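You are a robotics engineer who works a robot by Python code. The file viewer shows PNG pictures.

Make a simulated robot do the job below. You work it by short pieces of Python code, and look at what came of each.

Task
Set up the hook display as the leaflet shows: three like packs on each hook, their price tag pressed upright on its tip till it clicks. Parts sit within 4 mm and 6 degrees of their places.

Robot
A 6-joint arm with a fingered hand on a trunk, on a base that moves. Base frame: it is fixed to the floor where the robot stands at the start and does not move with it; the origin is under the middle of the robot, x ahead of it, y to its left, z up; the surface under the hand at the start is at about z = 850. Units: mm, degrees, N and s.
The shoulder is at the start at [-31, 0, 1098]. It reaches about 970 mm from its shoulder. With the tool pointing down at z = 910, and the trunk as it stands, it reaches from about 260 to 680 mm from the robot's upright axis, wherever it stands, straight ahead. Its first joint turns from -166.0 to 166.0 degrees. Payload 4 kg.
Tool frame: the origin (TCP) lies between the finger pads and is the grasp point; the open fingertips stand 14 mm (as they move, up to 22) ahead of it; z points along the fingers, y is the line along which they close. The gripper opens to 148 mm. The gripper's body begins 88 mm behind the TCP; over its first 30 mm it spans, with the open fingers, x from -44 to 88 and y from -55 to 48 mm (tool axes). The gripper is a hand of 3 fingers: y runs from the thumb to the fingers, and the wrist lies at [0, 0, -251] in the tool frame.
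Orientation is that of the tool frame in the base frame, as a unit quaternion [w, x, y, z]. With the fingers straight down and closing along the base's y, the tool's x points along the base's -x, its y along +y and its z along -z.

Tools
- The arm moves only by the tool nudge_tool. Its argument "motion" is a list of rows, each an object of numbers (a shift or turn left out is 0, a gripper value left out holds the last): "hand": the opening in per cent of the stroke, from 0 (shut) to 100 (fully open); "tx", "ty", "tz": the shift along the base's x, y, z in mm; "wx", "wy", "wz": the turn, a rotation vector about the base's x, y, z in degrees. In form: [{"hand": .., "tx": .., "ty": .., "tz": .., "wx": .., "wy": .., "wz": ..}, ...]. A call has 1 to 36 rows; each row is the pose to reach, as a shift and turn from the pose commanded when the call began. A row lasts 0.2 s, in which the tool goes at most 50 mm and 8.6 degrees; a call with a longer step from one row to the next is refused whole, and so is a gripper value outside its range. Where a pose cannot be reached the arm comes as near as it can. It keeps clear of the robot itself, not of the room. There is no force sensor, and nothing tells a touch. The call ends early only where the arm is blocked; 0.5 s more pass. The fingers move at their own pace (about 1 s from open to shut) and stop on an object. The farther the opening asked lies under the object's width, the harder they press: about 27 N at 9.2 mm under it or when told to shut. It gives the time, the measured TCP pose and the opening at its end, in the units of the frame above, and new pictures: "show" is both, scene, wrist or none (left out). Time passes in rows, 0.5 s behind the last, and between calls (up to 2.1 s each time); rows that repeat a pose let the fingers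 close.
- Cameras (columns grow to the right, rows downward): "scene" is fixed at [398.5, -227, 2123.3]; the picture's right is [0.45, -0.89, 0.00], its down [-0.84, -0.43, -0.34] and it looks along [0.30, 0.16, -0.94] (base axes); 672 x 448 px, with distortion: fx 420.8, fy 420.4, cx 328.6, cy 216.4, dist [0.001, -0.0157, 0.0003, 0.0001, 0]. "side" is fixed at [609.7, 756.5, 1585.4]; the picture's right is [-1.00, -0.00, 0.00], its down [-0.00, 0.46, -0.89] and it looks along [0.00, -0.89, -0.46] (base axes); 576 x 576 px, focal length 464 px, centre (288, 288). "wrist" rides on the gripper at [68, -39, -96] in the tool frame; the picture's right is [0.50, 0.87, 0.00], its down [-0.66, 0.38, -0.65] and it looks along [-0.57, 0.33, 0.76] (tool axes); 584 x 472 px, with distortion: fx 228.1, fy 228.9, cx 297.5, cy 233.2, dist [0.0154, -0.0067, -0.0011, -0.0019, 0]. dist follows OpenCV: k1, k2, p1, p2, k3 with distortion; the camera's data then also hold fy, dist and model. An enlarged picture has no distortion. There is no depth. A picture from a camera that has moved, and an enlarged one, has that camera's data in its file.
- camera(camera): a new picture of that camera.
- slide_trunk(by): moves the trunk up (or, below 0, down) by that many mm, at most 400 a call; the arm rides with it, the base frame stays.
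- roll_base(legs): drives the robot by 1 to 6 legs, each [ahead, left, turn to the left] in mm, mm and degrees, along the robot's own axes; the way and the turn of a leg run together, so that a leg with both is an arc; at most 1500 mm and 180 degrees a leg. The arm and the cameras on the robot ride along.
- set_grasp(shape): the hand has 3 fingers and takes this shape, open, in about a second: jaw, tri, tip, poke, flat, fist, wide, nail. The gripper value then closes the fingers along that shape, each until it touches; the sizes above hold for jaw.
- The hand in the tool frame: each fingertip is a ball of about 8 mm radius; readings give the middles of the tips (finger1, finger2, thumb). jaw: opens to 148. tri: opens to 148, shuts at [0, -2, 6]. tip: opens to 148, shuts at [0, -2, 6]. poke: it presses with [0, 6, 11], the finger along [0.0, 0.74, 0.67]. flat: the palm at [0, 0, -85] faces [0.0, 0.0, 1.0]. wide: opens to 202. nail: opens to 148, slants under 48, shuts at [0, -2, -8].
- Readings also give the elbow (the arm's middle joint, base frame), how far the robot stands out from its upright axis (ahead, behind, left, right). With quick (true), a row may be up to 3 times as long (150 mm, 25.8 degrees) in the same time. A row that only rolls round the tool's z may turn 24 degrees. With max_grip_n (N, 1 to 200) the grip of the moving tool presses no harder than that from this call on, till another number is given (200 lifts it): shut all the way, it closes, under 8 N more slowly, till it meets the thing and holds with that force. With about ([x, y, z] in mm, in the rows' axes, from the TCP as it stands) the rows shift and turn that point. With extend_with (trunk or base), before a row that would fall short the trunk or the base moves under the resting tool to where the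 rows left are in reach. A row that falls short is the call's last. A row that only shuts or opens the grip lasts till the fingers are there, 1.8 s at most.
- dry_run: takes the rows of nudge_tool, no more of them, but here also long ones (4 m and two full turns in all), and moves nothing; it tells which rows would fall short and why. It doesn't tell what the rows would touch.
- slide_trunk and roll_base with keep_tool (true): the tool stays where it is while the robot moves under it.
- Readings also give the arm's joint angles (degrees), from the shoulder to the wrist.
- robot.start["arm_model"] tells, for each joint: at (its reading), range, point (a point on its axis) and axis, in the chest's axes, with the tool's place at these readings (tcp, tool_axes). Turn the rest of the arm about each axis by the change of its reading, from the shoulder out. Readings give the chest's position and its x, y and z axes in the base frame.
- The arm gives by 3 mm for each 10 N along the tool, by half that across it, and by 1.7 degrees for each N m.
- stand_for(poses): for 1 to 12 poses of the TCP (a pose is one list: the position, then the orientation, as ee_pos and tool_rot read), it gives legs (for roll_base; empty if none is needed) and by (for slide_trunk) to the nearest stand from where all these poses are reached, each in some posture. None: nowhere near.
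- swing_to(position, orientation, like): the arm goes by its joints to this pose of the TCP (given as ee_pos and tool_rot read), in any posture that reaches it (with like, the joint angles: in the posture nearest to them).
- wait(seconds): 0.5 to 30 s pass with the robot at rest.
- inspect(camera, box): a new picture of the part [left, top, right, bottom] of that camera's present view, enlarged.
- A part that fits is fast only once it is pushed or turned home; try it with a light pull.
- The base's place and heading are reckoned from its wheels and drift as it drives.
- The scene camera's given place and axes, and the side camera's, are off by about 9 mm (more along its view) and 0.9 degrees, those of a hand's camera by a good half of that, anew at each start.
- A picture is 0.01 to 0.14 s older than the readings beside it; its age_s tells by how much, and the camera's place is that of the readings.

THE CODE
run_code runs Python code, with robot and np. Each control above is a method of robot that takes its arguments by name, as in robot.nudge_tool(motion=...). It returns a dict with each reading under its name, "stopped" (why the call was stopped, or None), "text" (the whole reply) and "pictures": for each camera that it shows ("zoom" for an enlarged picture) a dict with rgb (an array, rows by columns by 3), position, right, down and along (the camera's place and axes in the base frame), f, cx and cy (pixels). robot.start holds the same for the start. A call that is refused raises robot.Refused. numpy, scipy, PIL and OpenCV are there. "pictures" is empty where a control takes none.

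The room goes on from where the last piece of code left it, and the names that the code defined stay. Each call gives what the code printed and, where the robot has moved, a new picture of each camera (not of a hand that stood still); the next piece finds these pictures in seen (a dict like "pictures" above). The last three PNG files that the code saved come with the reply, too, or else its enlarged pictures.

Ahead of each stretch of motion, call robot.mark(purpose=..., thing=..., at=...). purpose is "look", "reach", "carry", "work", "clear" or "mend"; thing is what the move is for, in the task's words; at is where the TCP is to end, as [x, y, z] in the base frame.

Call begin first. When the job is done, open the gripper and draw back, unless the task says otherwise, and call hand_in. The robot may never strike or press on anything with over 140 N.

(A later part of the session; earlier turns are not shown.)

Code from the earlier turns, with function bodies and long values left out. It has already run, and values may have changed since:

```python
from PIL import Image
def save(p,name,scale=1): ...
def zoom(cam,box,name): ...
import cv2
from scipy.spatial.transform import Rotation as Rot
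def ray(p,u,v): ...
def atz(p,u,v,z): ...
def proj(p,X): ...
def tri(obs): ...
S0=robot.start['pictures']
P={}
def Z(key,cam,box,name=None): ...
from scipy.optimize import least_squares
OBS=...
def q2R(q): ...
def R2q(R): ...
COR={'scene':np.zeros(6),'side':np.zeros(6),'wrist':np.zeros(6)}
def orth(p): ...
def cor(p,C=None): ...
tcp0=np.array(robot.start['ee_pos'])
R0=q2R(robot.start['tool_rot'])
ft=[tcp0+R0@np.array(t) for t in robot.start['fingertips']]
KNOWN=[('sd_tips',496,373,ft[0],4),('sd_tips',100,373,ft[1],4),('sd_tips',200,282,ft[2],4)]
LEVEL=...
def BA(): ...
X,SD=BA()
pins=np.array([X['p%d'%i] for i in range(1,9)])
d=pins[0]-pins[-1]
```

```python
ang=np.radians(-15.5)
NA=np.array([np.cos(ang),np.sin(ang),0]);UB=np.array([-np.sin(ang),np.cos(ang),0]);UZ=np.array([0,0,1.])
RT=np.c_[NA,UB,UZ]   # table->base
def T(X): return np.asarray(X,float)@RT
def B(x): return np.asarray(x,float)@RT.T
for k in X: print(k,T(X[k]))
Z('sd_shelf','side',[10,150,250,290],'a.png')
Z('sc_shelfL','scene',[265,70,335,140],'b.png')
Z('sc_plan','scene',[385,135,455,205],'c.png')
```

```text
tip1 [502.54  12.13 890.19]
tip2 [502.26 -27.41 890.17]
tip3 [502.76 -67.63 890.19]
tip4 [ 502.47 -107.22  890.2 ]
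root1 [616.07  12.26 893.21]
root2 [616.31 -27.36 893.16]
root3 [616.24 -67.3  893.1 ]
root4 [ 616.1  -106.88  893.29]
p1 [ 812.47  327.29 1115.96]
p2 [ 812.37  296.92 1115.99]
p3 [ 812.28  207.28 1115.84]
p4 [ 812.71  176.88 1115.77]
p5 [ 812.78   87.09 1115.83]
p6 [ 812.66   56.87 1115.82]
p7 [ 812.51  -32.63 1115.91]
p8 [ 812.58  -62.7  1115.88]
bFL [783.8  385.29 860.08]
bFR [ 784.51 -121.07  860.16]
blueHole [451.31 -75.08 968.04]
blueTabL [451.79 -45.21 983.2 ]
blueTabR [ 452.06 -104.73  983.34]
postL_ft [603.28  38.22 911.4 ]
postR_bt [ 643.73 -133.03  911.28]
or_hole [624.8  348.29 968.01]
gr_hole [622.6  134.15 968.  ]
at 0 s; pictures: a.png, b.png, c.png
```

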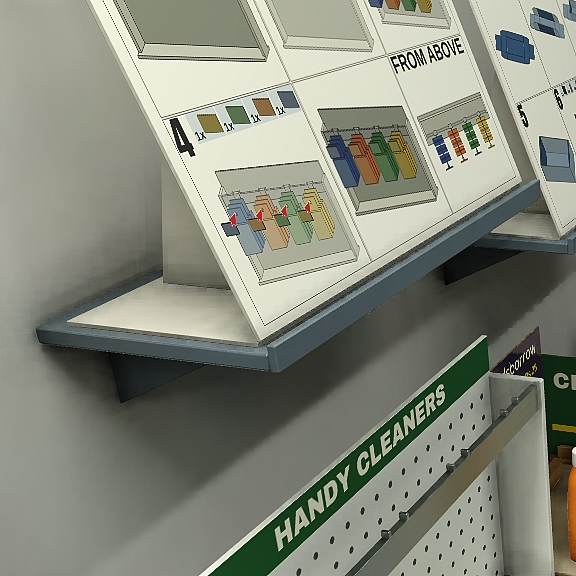

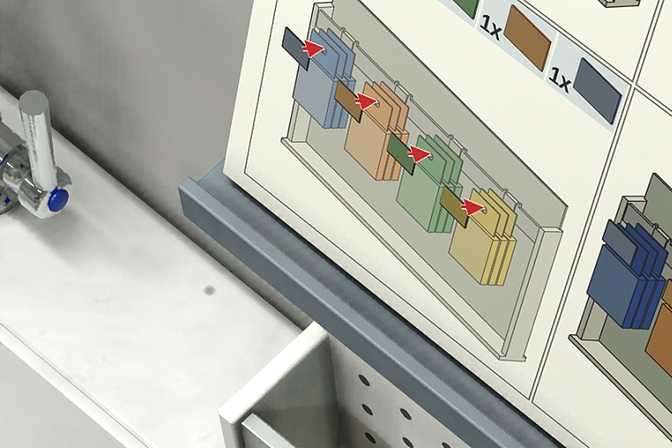

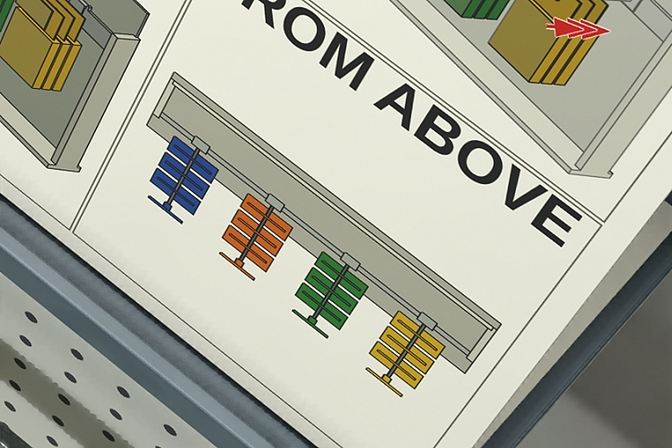

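```python
Z('sc_leaf','scene',[270,0,530,225]);Z('sd_leaf','side',[0,15,240,255])
def TR(*o):
    Xx,e=tri([(cor(P[a]),u+.5,v+.5) for a,u,v in o]); return T(Xx),np.array(e)
BL=TR(('sd_shelf',261,341),('sc_shelfL',224,173));BR=TR(('sd_shelf',521,181),('sc_railR',465,174));TRr=TR(('sc_leaf',577,201),('sd_leaf',414,44))
print(BL,BR,TRr)
print('shelf FL top',TR(('sd_shelf',272,344),('sc_shelfL',181,187)),'bottom',TR(('sd_shelf',273,373),('sc_shelfL',188,222)))
print('shelf FR top',TR(('sd_shelf',538,180),('sc_railR',460,200)))
print('wall top front L',TR(('sc_railL',123,108),('sd_disp',187,315)),'header top R',TR(('sc_railR',518,227),('sd_shelf',485,336)))
print('wall top R back',TR(('sc_railR',502,249),('sd_shelf',490,373)))
e1=BR[0]-BL[0];e1/=np.linalg.norm(e1);e2=TRr[0]-BR[0];e2-=e1*(e1@e2);e2/=np.linalg.norm(e2);print(e1,e2)
def rectify(p,O,e1,e2,r1,r2,s):
    a=np.arange(r1[0],r1[1],1/s);b=np.arange(r2[1],r2[0],-1/s)
    A,Bb=np.meshgrid(a,b);W=B(O+A[...,None]*e1+Bb[...,None]*e2).reshape(-1,3)
    uv=(proj(cor(p),W)-.5).reshape(A.shape+(2,)).astype(np.float32)
    return cv2.remap(p['rgb'],uv[...,0],uv[...,1],cv2.INTER_CUBIC)
Lw=np.linalg.norm(BR[0]-BL[0])
im=rectify(P['sc_plan'],BL[0],e1,e2,(Lw-165,Lw-5),(30,125),7);Image.fromarray(im).save('a.png')
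Z('sc_fin','scene',[330,90,400,165]);im=rectify(P['sc_fin'],BL[0],e1,e2,(Lw/2-80,Lw/2+80),(10,150),6);Image.fromarray(im).save('b.png')
Z('sc_s2','scene',[350,40,425,115]);im=rectify(P['sc_s2'],BL[0],e1,e2,(Lw/2-80,Lw/2+80),(170,330),6);Image.fromarray(im).save('c.png')
```

```text
(array([ 795.32,  342.11, 1334.54]), array([0.55, 0.55])) (array([ 795.75,  -76.9 , 1335.2 ]), array([0.94, 0.94])) (array([ 896.28,  -77.14, 1616.99]), array([0.15, 0.15]))
shelf FL top (array([ 781.6 ,  348.9 , 1336.07]), array([1.67, 1.67])) bottom (array([ 782.78,  349.24, 1316.31]), array([3.14, 3.14]))
shelf FR top (array([ 781.84,  -84.05, 1335.47]), array([0.62, 0.62]))
wall top front L (array([ 803.95,  384.25, 1114.97]), array([0.66, 0.66])) header top R (array([ 866.67, -116.68, 1158.47]), array([0.58, 0.58]))
wall top R back (array([ 865.44, -118.29, 1115.63]), array([0.81, 0.81]))
[ 0. -1.  0.] [0.34 0.   0.94]
at 0 s; pictures: a.png, b.png, c.png
```

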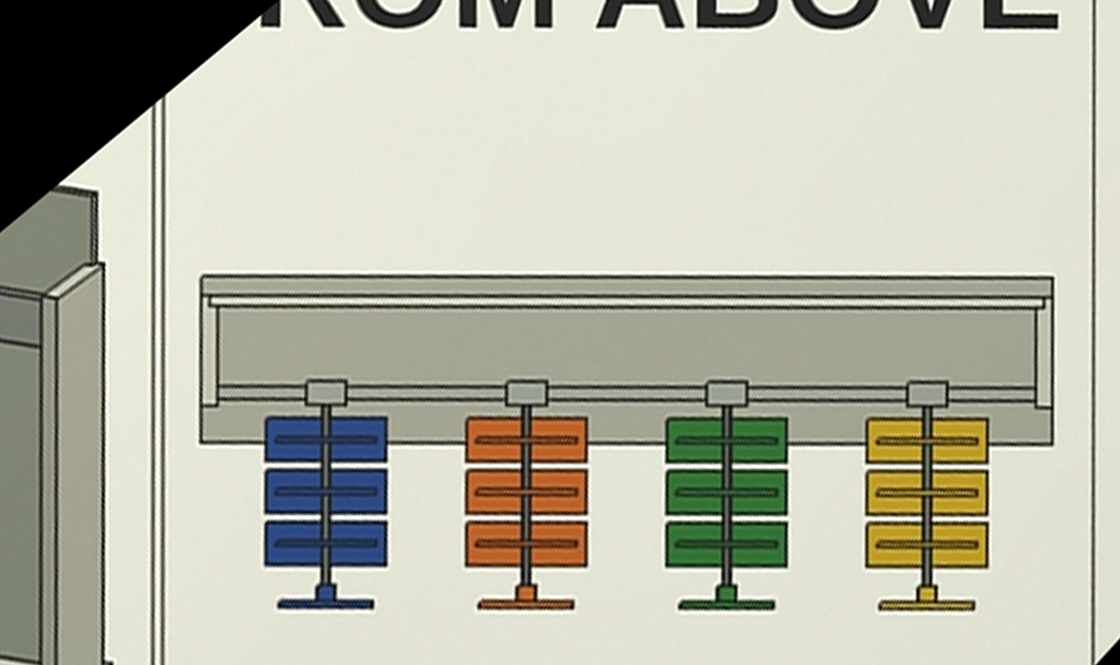

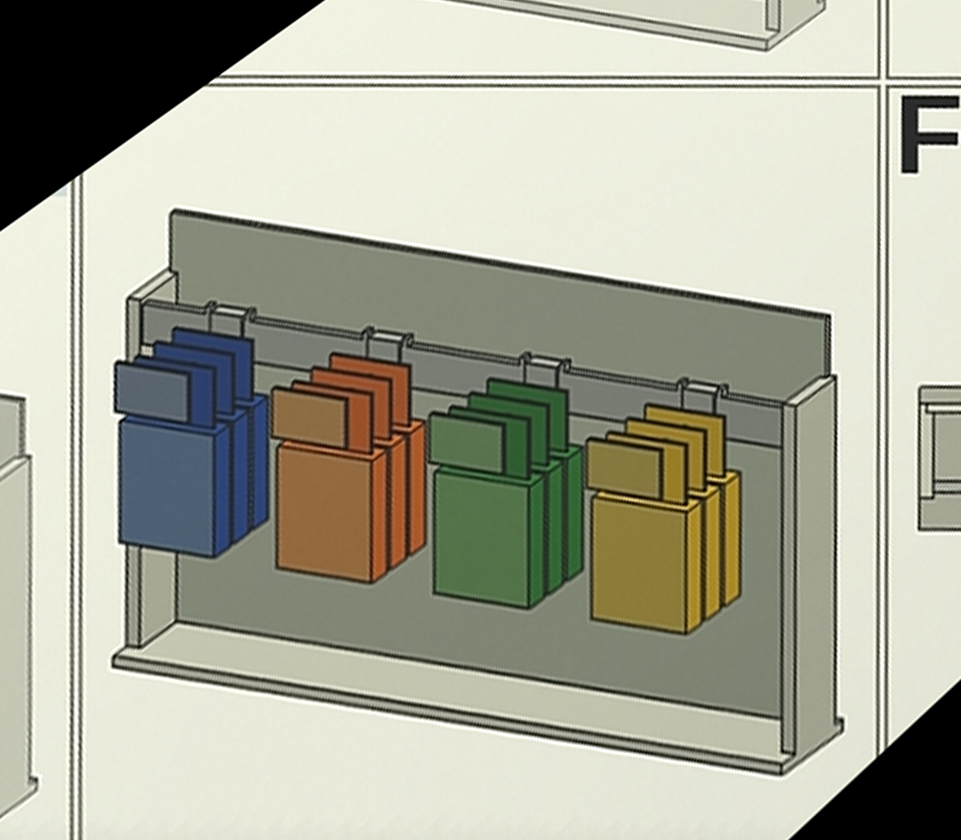

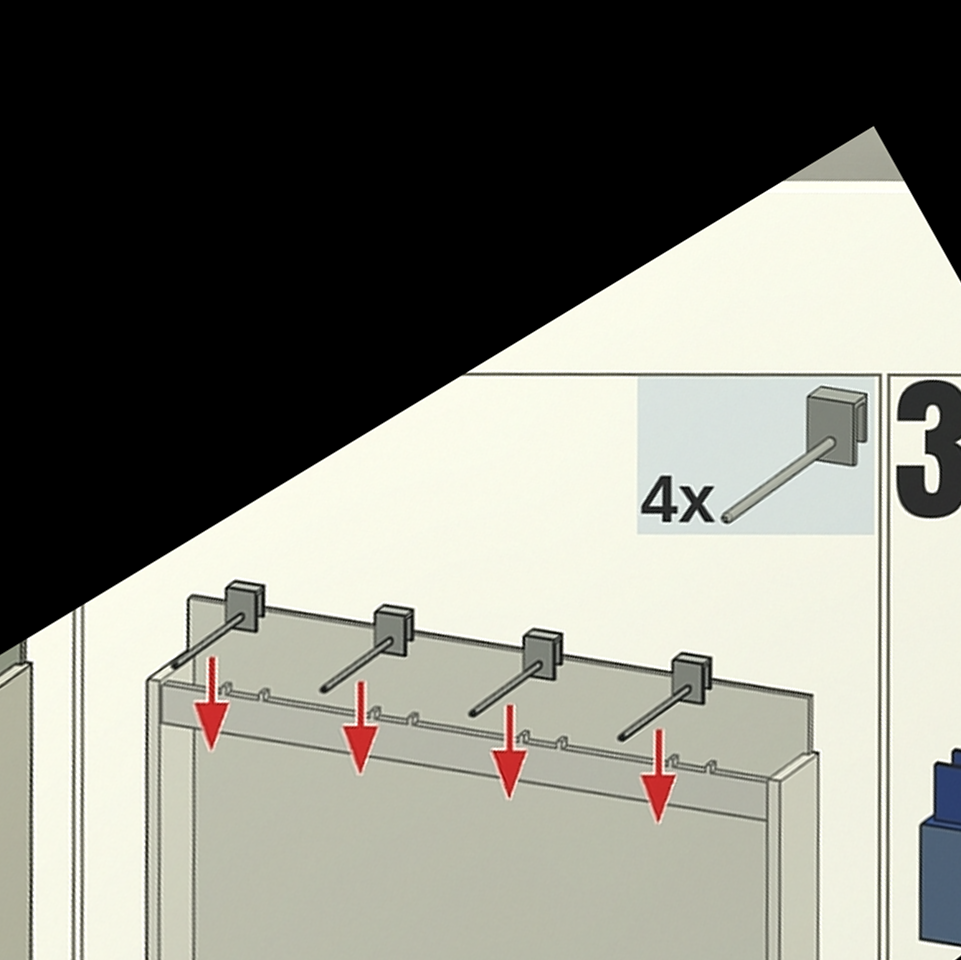

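```python
from PIL import ImageDraw
def topview(p,z,ar,br,s,name,grid=20,marks=()):
    # image right = -b, up = +a
    im=rectify(p,np.array([0,0,z]),np.array([0,-1.,0]),np.array([1.,0,0]),(-br[1],-br[0]),ar,s)
    im=Image.fromarray(im);d=ImageDraw.Draw(im)
    for a in np.arange(np.ceil(ar[0]/grid)*grid,ar[1],grid):
        y=(ar[1]-a)*s; d.line([0,y,8,y],fill='red'); d.text((10,y-5),'%d'%a,fill='red')
    for b in np.arange(np.ceil(br[0]/grid)*grid,br[1],grid):
        x=(br[1]-b)*s; d.line([x,0,x,8],fill='red'); d.text((x-8,10),'%d'%b,fill='red')
    for a,b in marks:
        x,y=(br[1]-b)*s,(ar[1]-a)*s; d.line([x-5,y,x+5,y],fill='magenta');d.line([x,y-5,x,y+5],fill='magenta')
    im.save(name)
topview(P['sc_packs'],983,(450,680),(80,410),3.5,'a.png')
p=dict(S0['scene']);p['cam']='scene';P['sc0']=p
topview(p,850,(250,1050),(-300,700),1.1,'b.png',grid=50)
Z('sd_or','side',[215,435,275,510],'c.png')
```

```text
at 0 s; pictures: a.png, b.png, c.png
```

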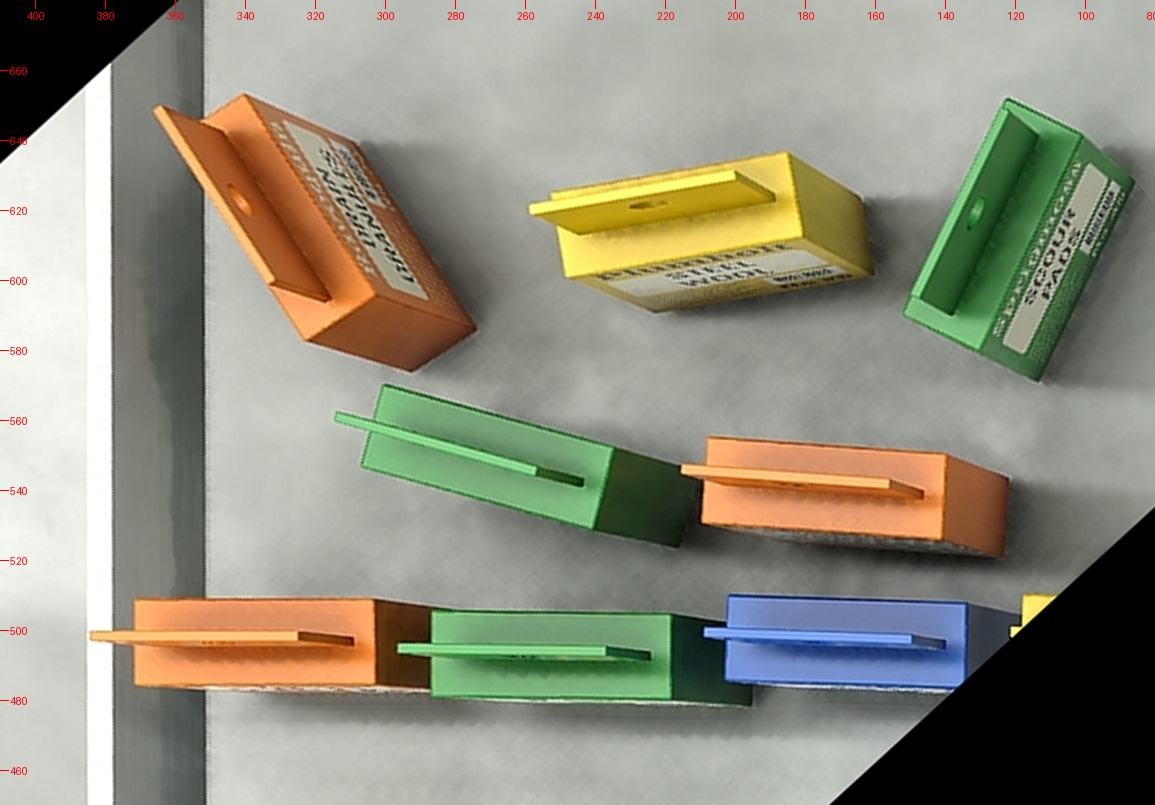

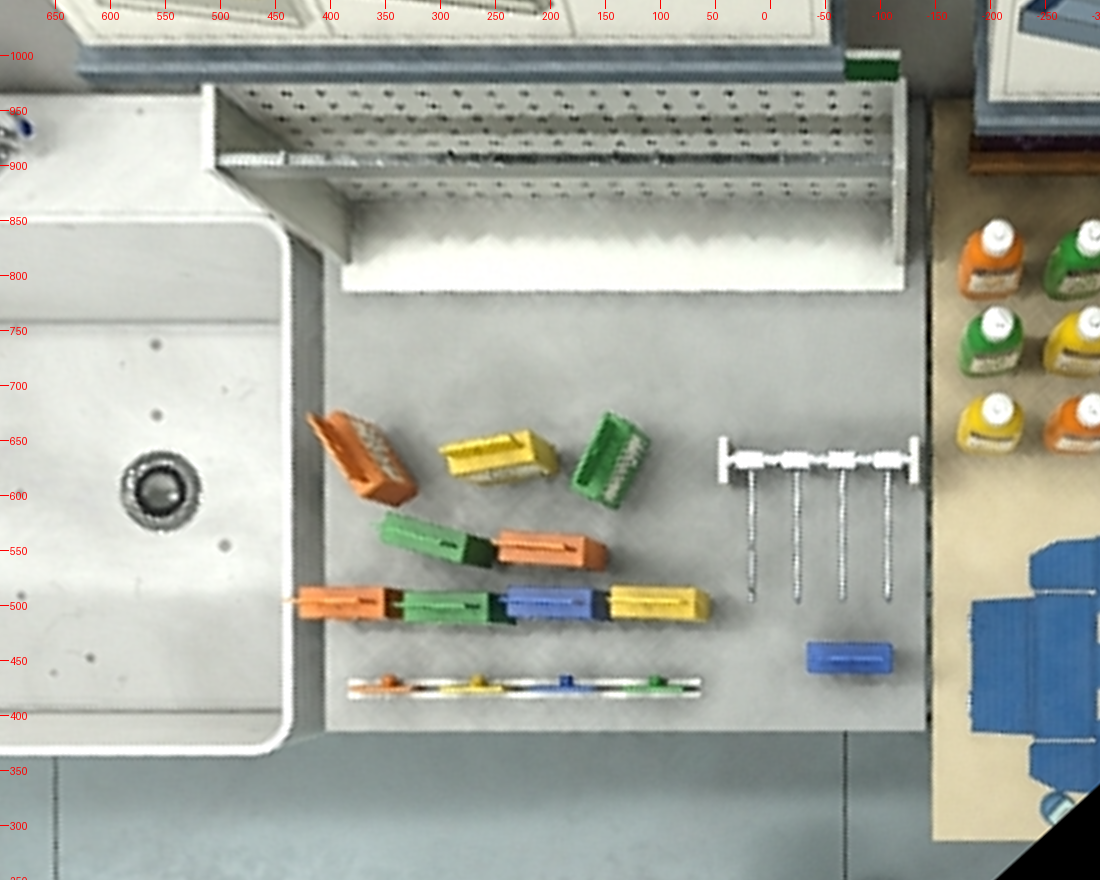

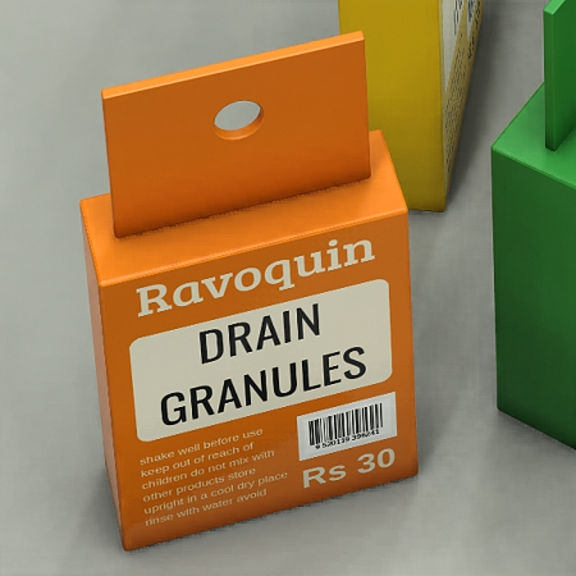

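```python
def Rz(d): return Rot.from_euler('z',d,degrees=True).as_matrix()
def Ry(d): return Rot.from_euler('y',d,degrees=True).as_matrix()
def Rx(d): return Rot.from_euler('x',d,degrees=True).as_matrix()
DOWN=np.diag([-1.,1,-1])
def ori(yaw=0,lean=0,side=0):
    # table frame orientation; yaw 0: tool y=+b ; yaw 90: tool y=-a (thumb toward display); lean>0: wrist leans back toward robot
    return Rx(side)@Ry(-lean)@Rz(yaw)@DOWN
print(ori(90,30))
def pose(p,R): return list(map(float,B(p)))+list(map(float,R2q(RT@R)))
poses=[pose([530,12,893],ori(0)),pose([530,-107,893],ori(0)),pose([720,312,1130],ori(0)),pose([720,-48,1130],ori(0)),
pose([452,-75,978],ori(90)),pose([498,354,978],ori(90)),pose([625,348,978],ori(60)),pose([780,312,1100],ori(90,30)),pose([780,-48,1100],ori(90,30)),pose([425,345,885],ori(90)),pose([425,100,885],ori(90)),pose([700,312,1105],ori(90))]
r=robot.stand_for(poses=poses);print(r['text'])
am=robot.start['arm_model']
Z('sc_robot','scene',[120,330,330,448],'a.png');Z('sd_robot','side',[370,290,576,576],'b.png')
```

```text
[[-0.   -0.87  0.5 ]
 [-1.    0.    0.  ]
 [-0.   -0.5  -0.87]]
legs: [[225.0, 150.0, 0.0]]
by: 0.0
at 0 s; pictures: scene, wrist, side, a.png, b.png
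```

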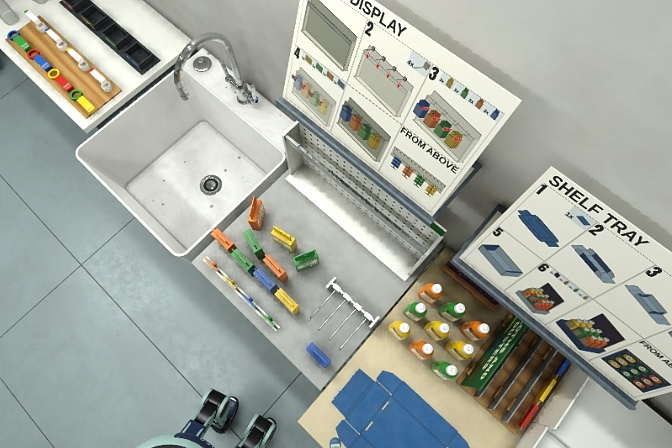

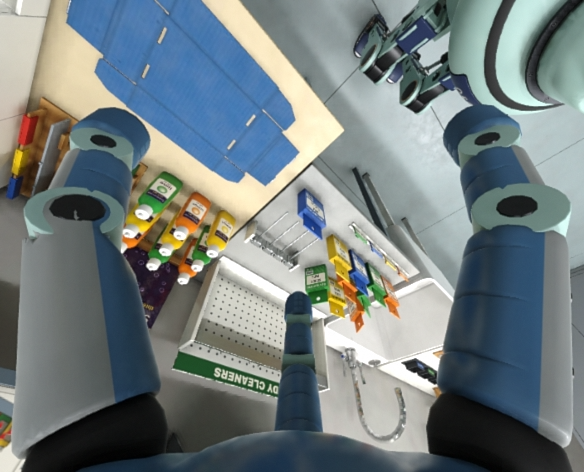

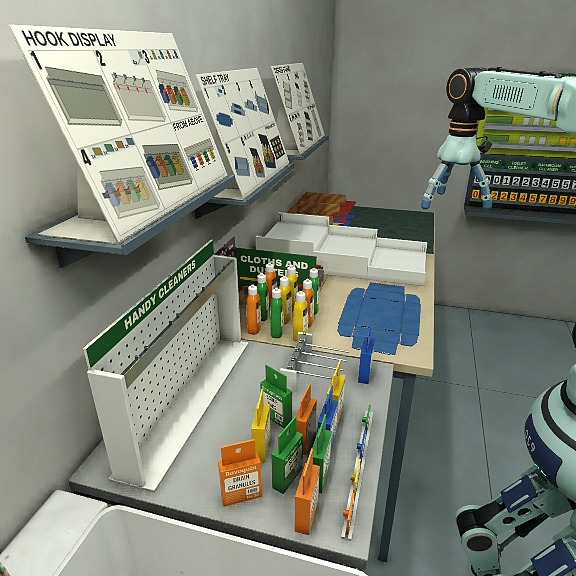

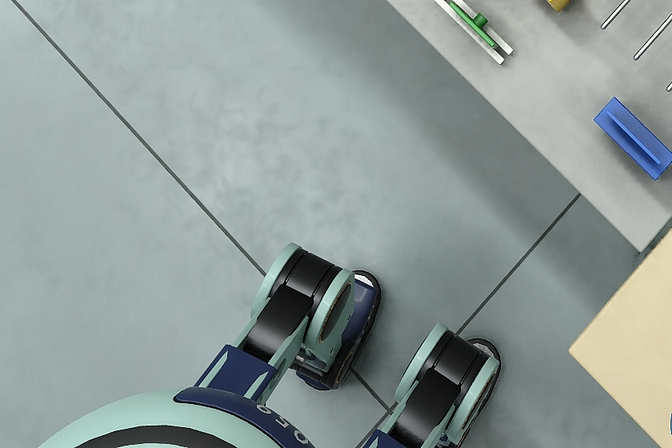

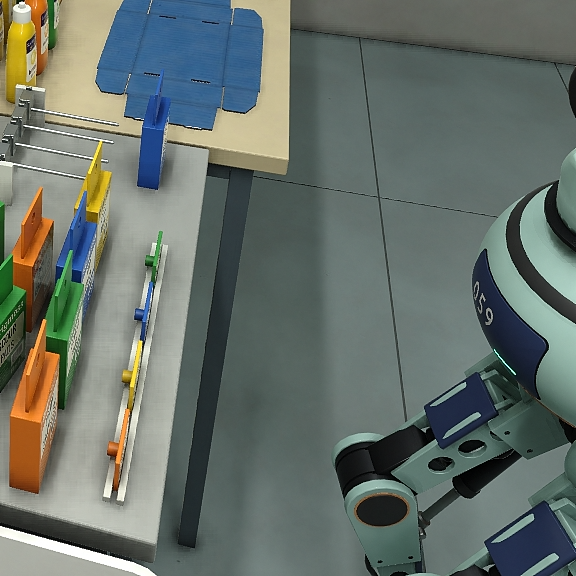

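```python
AT=np.array(am['at']);RNG=np.array(am['range']);PT=np.array(am['point']);AX=np.array(am['axis'])
TCP_C=np.array(am['tcp']);RC=np.array(am['tool_axes']).T
IDX=[0,1,3,4,5,6]
def fk(q,pts=False):
    R=np.eye(3);t=np.zeros(3);out=[]
    for i in IDX:
        out.append(R@PT[i]+t)
        Ri=Rot.from_rotvec(AX[i]/np.linalg.norm(AX[i])*np.radians(q[i]-AT[i])).as_matrix()
        t=R@(PT[i]-Ri@PT[i])+t;R=R@Ri
    return (R@TCP_C+t,R@RC,out) if pts else (R@TCP_C+t,R@RC)
def ik(pb,Rb,cp,cR,q0):
    pc=cR.T@(pb-cp);Rc=cR.T@Rb
    def f(x):
        q=np.zeros(7);q[IDX]=x;p,R=fk(q);return np.r_[p-pc,200*Rot.from_matrix(R@Rc.T).as_rotvec()]
    s=least_squares(f,np.array(q0)[IDX]);q=np.zeros(7);q[IDX]=s.x;return q,np.linalg.norm(s.fun)
cp0=np.array(robot.start['chest position']);cR0=np.array(robot.start['chest axes']).T
p,R=fk(AT);print(cp0+cR0@p)
tests=[([530,12,893],ori(0)),([530,-107,893],ori(0)),([720,312,1130],ori(0)),([720,-48,1130],ori(0)),
([452,-75,978],ori(90)),([498,354,978],ori(90)),([625,348,978],ori(90+55)),([625,348,978],ori(90-125)),([622,134,978],ori(90+65)),([780,312,1100],ori(90,30)),([780,-48,1100],ori(90,30)),([425,345,885],ori(90)),([425,100,885],ori(90)),([700,312,1105],ori(90)),([700,312,1105],ori(-90)),([700,-48,1105],ori(-90)),([425,345,885],ori(-90)),([425,100,885],ori(-90))]
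def evalstand(a,b,hd):
    Rb=Rz(hd);o=B([a,b,0]);cp=o+Rb@cp0;cR=Rb@cR0
    print('stand',a,b,hd,o)
    for p,R in tests:
        q,e=ik(B(p),RT@R,cp,cR,[0,30,0,80,0,70,0]);el=T(cp+cR@fk(q,True)[2][2])
        print(p,np.round(q),round(e,1),'elbow',np.round(el))
evalstand(150,160,-15.5)
```

```text
[ 216.84 -339.6  1267.32]
stand 150 160 -15.5 [187.3 114.1   0. ]
[530, 12, 893] [  20.   20.    0.  118.    6.   34. -115.] 0.0 elbow [ 325.  103. 1409.]
[530, -107, 893] [  34.   27.    0.  107.    8.   39. -130.] 0.0 elbow [ 335.   47. 1387.]
[720, 312, 1130] [-15.  32.   0.  52.  -2.  87. -75.] 0.0 elbow [ 385.  222. 1359.]
[720, -48, 1130] [  21.   36.    0.   45.    3.   91. -111.] 0.0 elbow [ 396.   71. 1339.]
[452, -75, 978] [ 37.   9.   0. 120.   8.  45. 137.] 0.0 elbow [ 250.  103. 1448.]
[498, 354, 978] [-29.  10.   0. 117.  -6.  46. 212.] 0.0 elbow [ 265.  210. 1443.]
[625, 348, 978] [-21.  24.   0.  92.  -4.  55. 148.] 0.0 elbow [ 343.  229. 1394.]
[625, 348, 978] [-21.  24.   0.  92.  -4.  55. -32.] 0.0 elbow [ 343.  229. 1394.]
[622, 134, 978] [  3.  19.   0. 100.   1.  52. 111.] 0.0 elbow [ 328.  152. 1413.]
[780, 312, 1100] [-17.  21.   0.  81. -16.  41. 206.] 0.0 elbow [ 334.  211. 1405.]
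[780, -48, 1100] [ 23.  25.   0.  76.  20.  45. 147.] 0.0 elbow [ 343.   87. 1393.]
[425, 345, 885] [-32.  14.   0. 133. -11.  26. 221.] 0.0 elbow [ 283.  230. 1431.]
[425, 100, 885] [ 12.   9.   0. 141.   5.  21. 164.] 0.0 elbow [ 270.  141. 1444.]
[700, 312, 1105] [-16.  28.   0.  64.  -2.  80. 196.] 0.0 elbow [ 366.  218. 1378.]
[700, 312, 1105] [-16.  28.   0.  64.  -2.  80.  16.] 0.0 elbow [ 366.  218. 1378.]
[700, -48, 1105] [ 21.  32.   0.  57.   3.  83. -22.] 0.0 elbow [ 376.   78. 1362.]
[425, 345, 885] [-32.  14.   0. 133. -11.  26.  41.] 0.0 elbow [ 283.  230. 1431.]
[425, 100, 885] [ 12.   9.   0. 141.   5.  21. -16.] 0.0 elbow [ 270.  141. 1444.]
at 0 s; pictures: none, as the robot has not moved
```

```python
w=dict(S0['wrist']);w['cam']='wrist';P['w0']=w
s=dict(S0['side']);s['cam']='side';P['sd0']=s
print('dark foot',T(atz(cor(s),384,561,0)),T(atz(cor(w),354,170,0)))
print('light foot',T(atz(cor(w),360,174,0)),'third',T(atz(cor(P['w_packs']),501,127,0)))
Z('sc_robot','scene',[120,330,330,448]);Z('sd_robot','side',[370,290,576,576])
print('right knee',TR(('sc_robot',452,337),('sd_robot',340,445)),'left knee',TR(('sc_robot',318,257),('sd_robot',400,640)))
print('sink front corner',T(atz(cor(P['sc0']),180,256,850)),'wood corner',T(atz(cor(P['sc0']),298,420,850)))
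Z('w_f2','wrist',[265,280,335,380],'a.png')
Z('sd_f','side',[415,180,455,215],'b.png')
Z('w_legs','wrist',[330,150,460,300],'c.png')
```

```text
dark foot [ 337.55 -165.93    0.  ] [452.37 378.72   0.  ]
light foot [441.15 428.14   0.  ] third [413.34 950.36   0.  ]
right knee (array([163.44, -52.56, 464.56]), array([2.59, 2.59])) left knee (array([ 94.1 , 132.86, 374.03]), array([3.6, 3.6]))
sink front corner [376.11 445.34 850.  ] wood corner [ 290.08 -146.02  850.  ]
at 0 s; pictures: a.png, b.png, c.png
```

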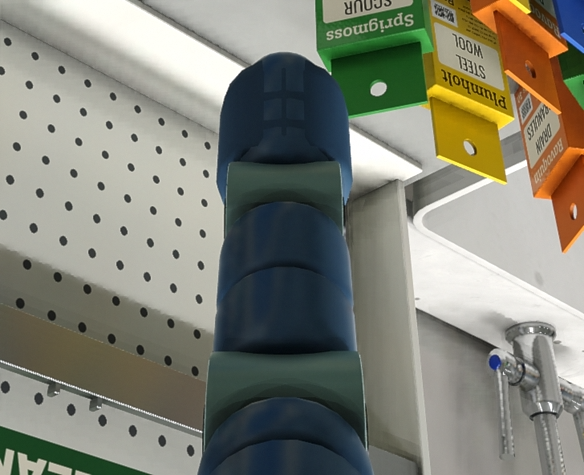

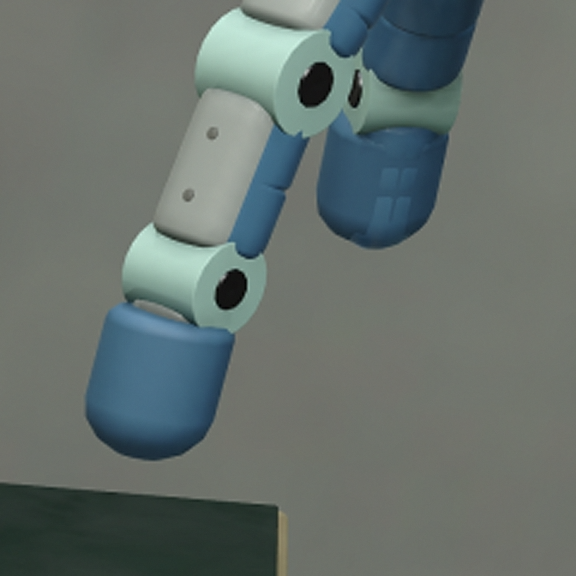

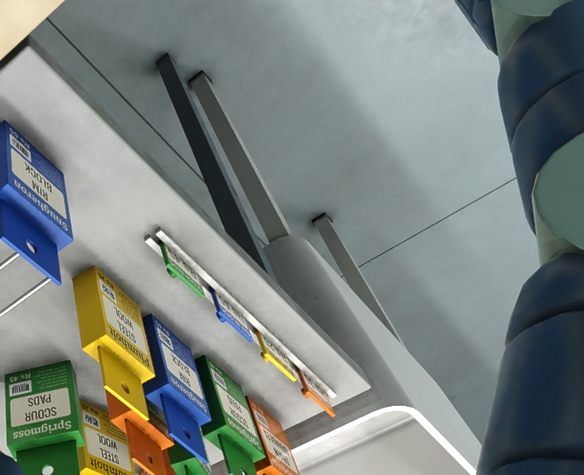

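```python
LOG=[]
def keep(r):
    global ST
    ST={k:r[k] for k in r if k not in('pictures','text')}; LOG.append(ST); return r
o=B([150,160,0]);d=o[:2]-np.array([-1.6,-2.0]);leg=Rz(7.75)[:2,:2]@d
robot.mark(purpose='reach',thing='hook',at=[float(v) for v in B([367,-180,1267])])
r=keep(robot.roll_base(legs=[[float(leg[0]),float(leg[1]),-15.5]]));print(r['text'])
```

```text
clock: 2.3
ee_pos: [302.6, -275.2, 1266.0]
tool_rot: [0.001, 0.135, 0.991, 0.0]
finger_gap: 147.8
shape: jaw
fingertips: [[71.4, 40.2, 6.1], [-71.4, 40.7, 6.6], [1.0, -81.9, 6.3]]
joint angles: [62.2, 1.2, 0.0, 82.1, 7.9, 92.5, -151.6]
elbow: [222.5, 58.1, 1463.6]
trunk travel left (down, up): [-250.0, 67.0]
robot x, y, heading: [186.4, 111.6, -15.2]
stands out: [299.0, 293.0, 340.0, 431.0]
chest position: [127.4, 128.1, 1103.1]
chest axes: [[0.9522, -0.2638, -0.1539], [0.2671, 0.9637, 0.0002], [0.1483, -0.0413, 0.9881]]
at 2 s; pictures: scene, wrist, side
```

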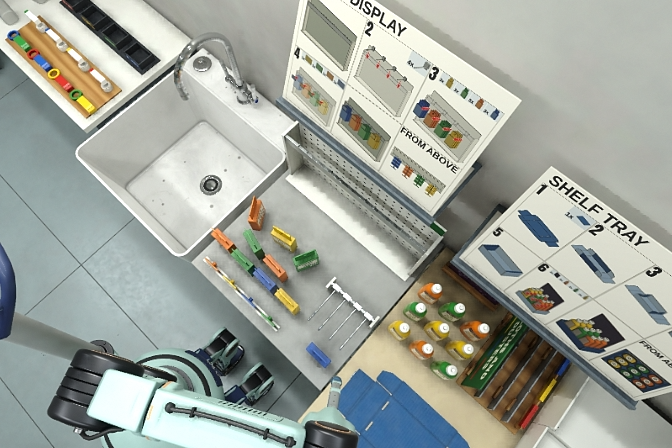

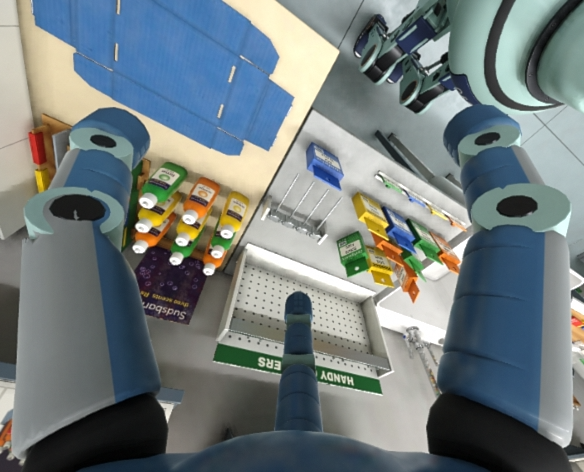

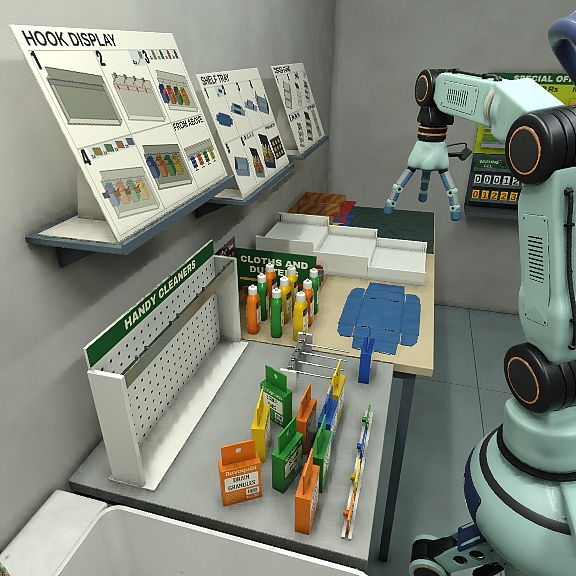

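```python
def dots(p,minA=6,maxA=1500):
    g=cv2.cvtColor(p['rgb'],cv2.COLOR_RGB2GRAY).astype(np.float32)
    g=cv2.GaussianBlur(g,(0,0),.7)
    bg=cv2.morphologyEx(g,cv2.MORPH_CLOSE,cv2.getStructuringElement(cv2.MORPH_ELLIPSE,(31,31)))
    rel=(bg-g)/np.maximum(bg,1)
    n,lab,st,cen=cv2.connectedComponentsWithStats((rel>.3).astype(np.uint8))
    out=[]
    for i in range(1,n):
        x,y,w,h,A=st[i]
        if A<minA or A>maxA or x<2 or y<2 or x+w>g.shape[1]-2 or y+h>g.shape[0]-2: continue
        ys,xs=np.nonzero(lab==i);C=np.cov(np.c_[xs,ys].T)+np.eye(2)/12
        if abs(A/(4*np.pi*np.sqrt(np.linalg.det(C)))-1)>.06: continue
        ev=np.linalg.eigvalsh(C)
        if ev[1]/ev[0]>12: continue
        out.append((xs.mean()+.5,ys.mean()+.5,A))
    return np.array(out)
def ata(p,u,v,a):
    o,d=ray(cor(p),u,v);o=T(o);d=T(d);return o+d*(a-o[0])/d[0]
Z('w1_peg','wrist',[225,255,385,385],'a.png');Z('w1_hook','wrist',[255,135,355,245],'b.png');Z('w1_packs','wrist',[335,165,470,305],'c.png')
Z('sd_peg1','side',[115,330,215,440]);Z('sd_peg2','side',[165,265,245,375])
Z('sc_peg1','scene',[295,125,375,205]);Z('sc_peg2','scene',[350,175,440,265])
import matplotlib
for k in ['sd_peg1','sd_peg2','sc_peg1','sc_peg2','w1_peg']:
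    D=dots(P[k]);W=np.array([ata(P[k],u,v,862) for u,v,A in D]);m=(W[:,1]>-110)&(W[:,1]<375)&(W[:,2]>860)&(W[:,2]<1130);W=W[m]
    print(k,len(W));print(np.round(W[np.lexsort((W[:,1],np.round(W[:,2]/12)))][:24,1:]).astype(int).tolist())
```

```text
Traceback (most recent call last):
  File "code22", line 22, in <module>
    import matplotlib
ModuleNotFoundError: No module named 'matplotlib'
at 2 s; pictures: a.png, b.png, c.png
```

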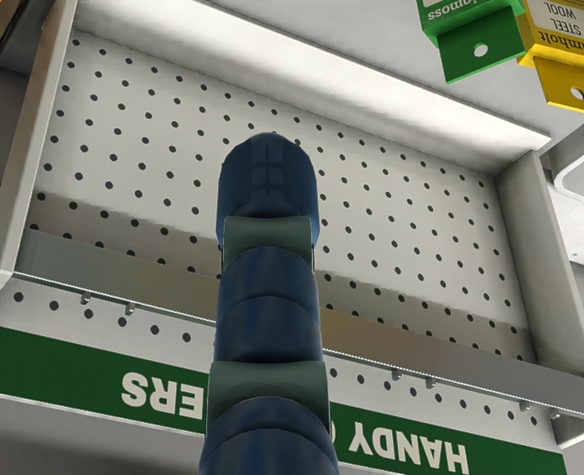

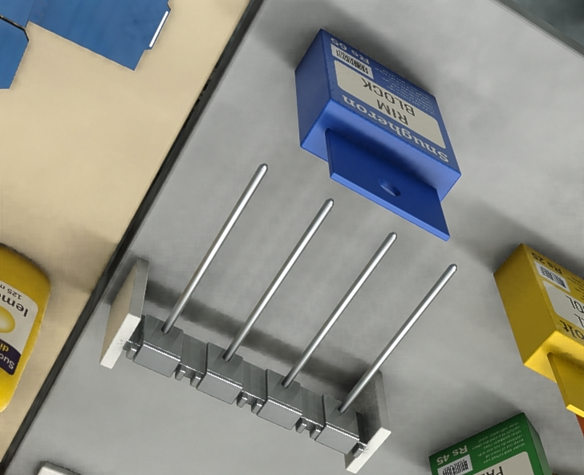

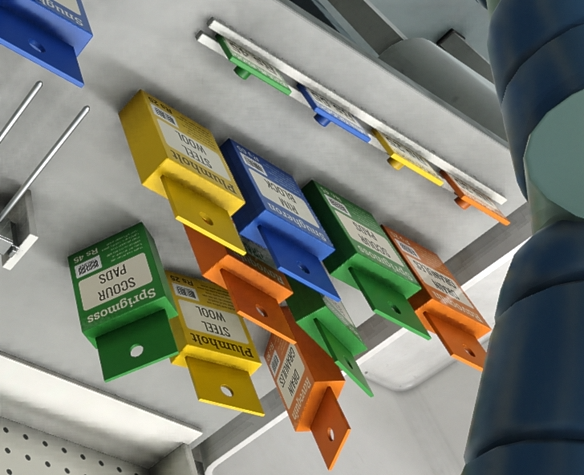

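```python
for k in ['sd_peg1','sd_peg2','sc_peg1','sc_peg2','w1_peg']:
    D=dots(P[k]);W=np.array([ata(P[k],u,v,862) for u,v,A in D]);m=(W[:,1]>-110)&(W[:,1]<375)&(W[:,2]>860)&(W[:,2]<1130);W=W[m]
    print(k,len(W));print(np.round(W[np.lexsort((W[:,1],np.round(W[:,2]/12)))][:30,1:]).astype(int).tolist())
```

```text
sd_peg1 86
[[-86, 881], [-61, 881], [-36, 881], [-12, 881], [13, 881], [38, 881], [63, 881], [88, 881], [113, 881], [137, 881], [162, 881], [187, 881], [212, 881], [236, 881], [261, 881], [286, 881], [-61, 906], [-36, 906], [-12, 906], [13, 906], [38, 906], [63, 906], [88, 906], [112, 906], [137, 906], [162, 906], [187, 906], [212, 906], [236, 906], [261, 906]]
sd_peg2 84
[[-86, 881], [-61, 881], [-36, 881], [-11, 881], [13, 881], [38, 881], [63, 881], [-86, 906], [-61, 906], [-36, 906], [-12, 906], [13, 906], [38, 906], [63, 906], [88, 906], [-86, 930], [-61, 930], [-37, 930], [-12, 930], [13, 930], [38, 930], [63, 930], [88, 930], [112, 930], [137, 930], [-86, 955], [-62, 955], [-37, 955], [-12, 955], [13, 955]]
sc_peg1 39
[[106, 1007], [131, 1007], [156, 1007], [181, 1007], [206, 1007], [305, 1006], [354, 1006], [305, 1031], [330, 1031], [354, 1031], [57, 1055], [330, 1055], [355, 1055], [57, 1080], [82, 1080], [107, 1080], [131, 1080], [156, 1080], [181, 1080], [206, 1080], [231, 1080], [256, 1079], [280, 1079], [305, 1080], [330, 1079], [355, 1079], [57, 1104], [82, 1104], [107, 1104], [131, 1104]]
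sc_peg2 21
[[-92, 1007], [-92, 1031], [-92, 1080], [-67, 1080], [-42, 1080], [-18, 1080], [7, 1080], [32, 1080], [57, 1080], [106, 1080], [156, 1080], [-92, 1104], [-67, 1104], [-42, 1104], [-17, 1104], [7, 1104], [32, 1104], [57, 1104], [82, 1104], [107, 1104], [131, 1104]]
w1_peg 68
[[-93, 881], [-68, 881], [-43, 881], [-18, 881], [56, 881], [130, 881], [-93, 906], [6, 906], [56, 905], [81, 905], [31, 930], [56, 930], [155, 930], [-93, 930], [-68, 930], [-43, 930], [-18, 930], [6, 930], [-93, 955], [-68, 955], [-43, 955], [-18, 955], [7, 955], [31, 955], [155, 954], [-92, 979], [-68, 979], [-43, 979], [-18, 979], [7, 979]]
at 2 s; pictures: none, as the robot has not moved
```

```python
Z('w0_peg','wrist',[225,255,385,385]); P.pop('w0_peg')
for k,p in P.items():
    if p['cam']=='wrist': p['epoch']=1 if k.startswith('w1') else 0; p['shot']='w1' if k.startswith('w1') else 'w0'
EPOCH=1
DR={0:np.zeros(3),1:np.zeros(3)}   # drift: dx,dy,dtheta about robot position
PIV=np.array([186.4,111.6,0])
SH={}
def drift(e,D=None):
    d=(D or DR)[e];R=Rz(d[2]);return R,PIV-R@PIV+np.array([d[0],d[1],0])
def cor(p,C=None,D=None,S=None):
    c=(C or COR)[p['cam']].copy(); R=orth(p)
    if p['cam']=='wrist': c=c+(S or SH).get(p.get('shot'),0)
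    q=dict(p); pos=np.array(p['position'],float)+R.T@c[:3]
    R2=Rot.from_rotvec(np.radians(c[3:])).as_matrix()@R
    if p['cam']=='wrist':
        Rd,td=drift(p['epoch'],D);pos=Rd@pos+td;R2=R2@Rd.T
    q['position']=pos;q['right'],q['down'],q['along']=R2; return q
SHOT='w1'
def Z(key,cam,box,name=None):
    r=robot.inspect(camera=cam,box=[float(v) for v in box]); p=dict(r['pictures']['zoom']); p['cam']=cam; p['epoch']=EPOCH; p['shot']='w%d'%len(LOG); P[key]=p
    if name: save(p,name)
    return p
def add(pic,**kw):
    for k,(u,v) in kw.items(): OBS.setdefault(k,[]).append((pic,u,v))
add('w1_hook',tip4=(264,167),tip3=(330,202),tip2=(393,236),tip1=(454,268),root4=(166,329),root3=(227,358),root2=(286,385),root1=(342,410),blueHole=(390,189),blueTabL=(449,239),blueTabR=(331,175),postL_ft=(390,430),postR_bt=(100,365))
add('w1_peg',p8=(85,300),p7=(130,311),p4=(397,376),p3=(430,384),p2=(525,407),p1=(554,414),gr_hole=(481,50),bFL=(550,136))
add('w1_packs',gr_hole=(136,351),or_hole=(331,434))
GRID=np.array([865.,-92.5,880.5,24.85,24.85,0.])
def gridpts(ij,G):
    b=G[1]+ij[:,0]*G[3];return B(np.c_[G[0]+np.radians(G[5])*(b-130),b,G[2]+ij[:,1]*G[4]])
GOBS={}
def addgrid(k,tol=7):
    D=dots(P[k]);W=np.array([ata(P[k],u,v,GRID[0]) for u,v,A in D]);f=(W[:,1:]-GRID[1:3])/GRID[3:5];ij=np.round(f);e=(f-ij)*25
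    m=(ij[:,0]>=0)&(ij[:,0]<=18)&(ij[:,1]>=0)&(ij[:,1]<=9)&(np.abs(e).max(1)<tol)
    med=np.median(e[m],0);m&=np.abs(e-med).max(1)<1.6
    GOBS[k]=(ij[m],D[m,:2]);print(k,m.sum(),med)
for k in ['sd_peg1','sd_peg2','sc_peg1','sc_peg2','w1_peg']: addgrid(k)
XP=dict(X)
def BA(verbose=True):
    global GRID
    names=list(OBS);ix={k:i for i,k in enumerate(names)}
    X0=[XP[k] if k in XP else tri([(cor(P[a]),u,v) for a,u,v in OBS[k]])[0] for k in names]
    by={}
    for k in names:
        for a,u,v in OBS[k]: by.setdefault(a,[]).append((ix[k],u+.5,v+.5))
    by={a:np.array(v) for a,v in by.items()}
    cams=list(COR);eps=[e for e in DR if e>0];shots=sorted({P[a]['shot'] for a in list(by)+list(GOBS) if P[a]['cam']=='wrist'})
    def unpack(x):
        C={c:x[6*i:6*i+6] for i,c in enumerate(cams)};n=18
        D={0:np.zeros(3)}
        for e in eps: D[e]=x[n:n+3];n+=3
        S={}
        for s in shots: S[s]=x[n:n+6];n+=6
        G=x[n:n+6];n+=6
        return C,D,S,G,x[n:].reshape(-1,3)
    def res(x):
        C,D,S,G,Xs=unpack(x);Q={}
        def g(a):
            if a not in Q: Q[a]=cor(P[a],C,D,S)
            return Q[a]
        r=[]
        for c in cams:
            s=(1 if c!='wrist' else .55); r+=[C[c][:3]/(np.array([5,5,9])*s),C[c][3:]/(.55*s)]
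        for e in eps: r.append(D[e]/[6,6,.7])
        for s in shots: r.append(S[s]/[.5,.5,.5,.08,.08,.08])
        for a,v in by.items(): r.append(((proj(g(a),Xs[v[:,0].astype(int)])-v[:,1:])/1.2).ravel())
        for a,(ij,uv) in GOBS.items(): r.append(((proj(g(a),gridpts(ij,G))-uv)/(.25*np.sqrt(len(ij)/8))).ravel())
        for a,u,v,Xk,s,e in KNOWN:
            Rd,td=drift(e,D);r.append((proj(g(a),Rd@Xk+td)[0]-[u,v])/s)
        for L in LEVEL:
            z=np.array([Xs[ix[k]][2] for k in L if k in ix]); r.append((z-z.mean())/.3)
        pb=T(np.array([Xs[ix['p%d'%i]] for i in range(1,9)]))
        r.append((pb[:,0]-pb[:,0].mean())/.3);r.append([G[5]/.05])
        r.append((pb[:6,1]-pb[2:,1]-120)/.4)
        return np.concatenate(r)
    x0=np.r_[np.concatenate([COR[c] for c in cams]),np.ravel([DR[e] for e in eps]),np.ravel([SH.get(s,np.zeros(6)) for s in shots]),GRID,np.ravel(X0)]
    s=least_squares(res,x0,loss='soft_l1',max_nfev=15)
    C,D,S,G,Xs=unpack(s.x);COR.update(C);DR.update(D);SH.update(S);GRID=G.copy();XP.update(dict(zip(names,Xs)))
    sd=unpack(np.sqrt(np.diag(np.linalg.inv(s.jac.T@s.jac))))
    print('rms',np.sqrt(np.mean(s.fun**2)))
    for c in cams: print(c,COR[c],sd[0][c])
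    print('drift',DR,sd[1],'grid',GRID,sd[3])
    for k in S: print(k,S[k])
    if verbose:
        for k in names: print(k,T(XP[k]),np.round([np.linalg.norm(proj(cor(P[a]),XP[k])[0]-[u+.5,v+.5]) for a,u,v in OBS[k]],1))
KNOWN=[k+(0,) for k in KNOWN]
BA()
Z('sd_tips1','side',[375,160,475,235],'a.png');Z('sc_tips1','scene',[300,360,380,440],'b.png')
```

```text
sd_peg1 86 [ 1.28 -4.15]
sd_peg2 84 [ 0.64 -4.47]
sc_peg1 11 [ 2.14 -6.42]
sc_peg2 6 [ 0.74 -6.94]
w1_peg 66 [ 0.96 -3.03]
rms 0.45594824000828027
scene [ 1.78  0.48 -2.3   0.22 -0.12  0.02] [2.45 2.4  1.76 0.07 0.08 0.05]
side [ 5.19 -0.81 -1.12 -0.25  0.1  -0.15] [1.72 1.26 3.06 0.05 0.05 0.04]
wrist [-0.52  0.01  7.61 -0.1   0.28 -0.14] [1.95 2.   1.56 0.11 0.13 0.13]
drift {0: array([0., 0., 0.]), 1: array([-0.03, -0.29, -0.04])} {0: array([0., 0., 0.]), 1: array([1.65, 1.57, 0.16])} grid [864.27 -91.57 877.33  24.94  24.7   -0.03] [1.47 2.57 1.6  0.05 0.06 0.05]
w0 [-0.01  0.02  0.    0.02  0.06 -0.02]
w1 [-0.23 -0.16  0.05 -0.03 -0.05 -0.  ]
tip1 [502.61  12.24 890.26] [0.3 0.5 1.3]
tip2 [502.36 -27.5  890.37] [0.6 1.  1.  1.3 0.5]
tip3 [502.79 -67.6  890.27] [0.7 0.6 1.  0.3 0.9]
tip4 [ 502.5  -107.23  890.29] [1.2 1.2 0.2 0.5]
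root1 [616.13  12.36 893.3 ] [0.1 0.2 1.5]
root2 [616.33 -27.34 893.32] [0.8 0.3 0.2 1.7]
root3 [616.26 -67.31 893.28] [0.7 0.5 0.5 1.4]
root4 [ 616.09 -106.88  893.4 ] [0.5 0.7 0.8 1.2]
p1 [ 812.45  327.21 1116.08] [1.5 0.8 1.5]
p2 [ 812.38  296.88 1116.11] [1.5 0.5 1.8]
p3 [ 812.36  207.14 1116.11] [0.8 1.8 2.2 1.1]
p4 [ 812.61  176.81 1116.08] [0.8 2.2 1.1 0.5 1.8]
p5 [ 812.67   87.09 1116.01] [0.6 1.1]
p6 [ 812.59   56.87 1116.  ] [0.2 1. ]
p7 [ 812.5   -32.7  1116.09] [1.9 1.  2.5]
p8 [ 812.54  -62.8  1116.07] [1.7 1.  1.7]
bFL [783.83 385.22 860.1 ] [0.9 1.3 2.9]
bFR [ 784.52 -121.07  860.17] [1.  1.7]
blueHole [451.31 -75.01 968.11] [0.5 1.4 2.1]
blueTabL [451.84 -45.17 983.31] [0.6 0.7 0.6 1.3]
blueTabR [ 452.09 -104.71  983.42] [1.3 1.3 1.9 0.5]
postL_ft [603.28  38.13 911.5 ] [1.3 0.3 0.7 1.1]
postR_bt [ 643.77 -133.01  911.43] [0.2 1.1 0.3 1. ]
or_hole [624.83 348.3  968.11] [0.1 0.3 0.6 0.6]
gr_hole [622.61 134.26 968.12] [0.9 0.9 1.1 2.5 2. ]
at 2 s; pictures: a.png, b.png
```

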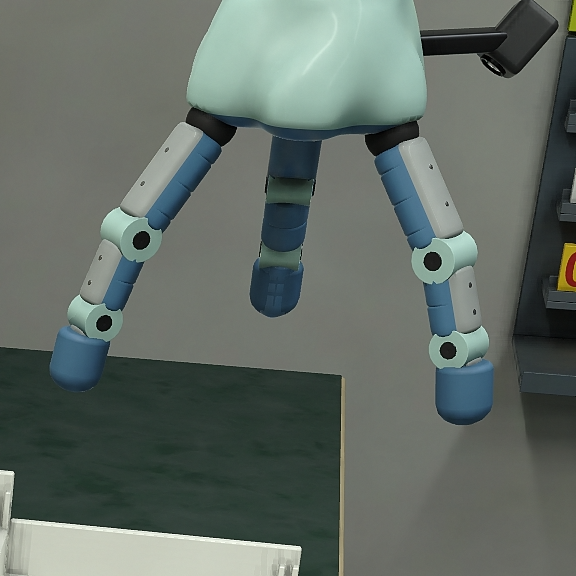

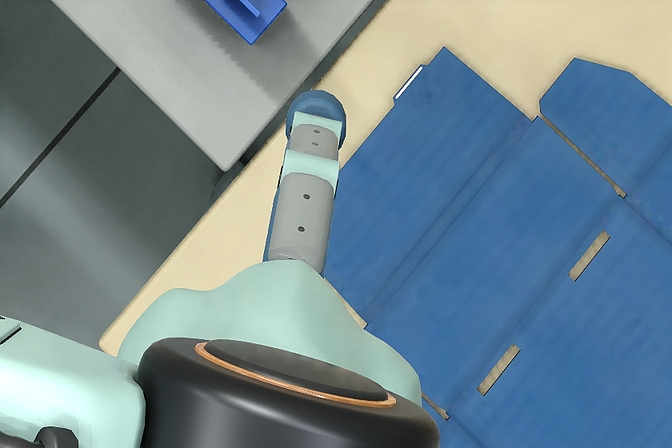

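```python
def tcp(st=None):
    st=st or ST;Rd,td=drift(EPOCH);return T(Rd@np.array(st['ee_pos'])+td),RT.T@Rd@q2R(st['tool_rot'])
def tips(st=None):
    st=st or ST;p,R=tcp(st);return np.array([p+R@np.array(t) for t in st['fingertips']])
def sphere_outline(q,c,r):
    c=B(c);d=c-q['position'];L=np.linalg.norm(d);d/=L;e=np.cross(d,[0,0,1.]);e/=np.linalg.norm(e);f=np.cross(d,e)
    t=np.linspace(0,2*np.pi,40);return proj(q,c-d*r*r/L+r*np.sqrt(1-r*r/L/L)*(np.outer(np.cos(t),e)+np.outer(np.sin(t),f)))
def overlay(k,name,pts=(),lines=(),balls=(),s=1.5):
    q=cor(P[k]);im=Image.fromarray(q['rgb']);im=im.resize((int(im.width*s),int(im.height*s)),Image.LANCZOS);d=ImageDraw.Draw(im)
    for x in pts:
        u,v=proj(q,B(x))[0]*s;d.line([u-6,v,u+6,v],fill='magenta');d.line([u,v-6,u,v+6],fill='magenta')
    for L in lines: d.line([tuple(x) for x in proj(q,B(np.array(L)))*s],fill='red')
    for c,r in balls: d.line([tuple(x) for x in sphere_outline(q,c,r)*s],fill='cyan')
    im.save(name);return im
def ZA(key,cam,x,half,name=None):
    # zoom round a table-frame point; half = half-size in mm
    if cam=='wrist':
        base=dict(robot.camera(camera='wrist')['pictures']['wrist']);base.update(cam='wrist',epoch=EPOCH,shot='none')
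    else: base=P['sc0' if cam=='scene' else 'sd0']
    q=cor(base);u,v=proj(q,B(x))[0];dep=(B(x)-q['position'])@q['along'];h=max(half*q['f']/dep,10);H,W=q['rgb'].shape[:2];w=h*W/H
    box=[max(0,u-w),max(0,v-h),min(W,u+w),min(H,v+h)]
    return Z(key,cam,box,name)
tp=tips();print(tcp(),tp)
bl=[(t,8) for t in tp]
overlay('sd_tips1','a.png',pts=tp,balls=bl);overlay('sc_tips1','b.png',pts=tp,balls=bl)
full=dict(seen['wrist']);full.update(cam='wrist',epoch=1,shot='w1');P['w1']=full
overlay('w1','c.png',pts=tp,balls=bl,s=2)
```

```text
(array([ 364.97, -184.74, 1266.  ]), array([[-1.,  0.,  0.],
       [ 0.,  1.,  0.],
       [-0.,  0., -1.]])) [[ 293.62 -144.48 1259.77]
 [ 436.42 -144.11 1259.55]
 [ 363.91 -266.64 1259.68]]
at 2 s; pictures: a.png, b.png, c.png
```

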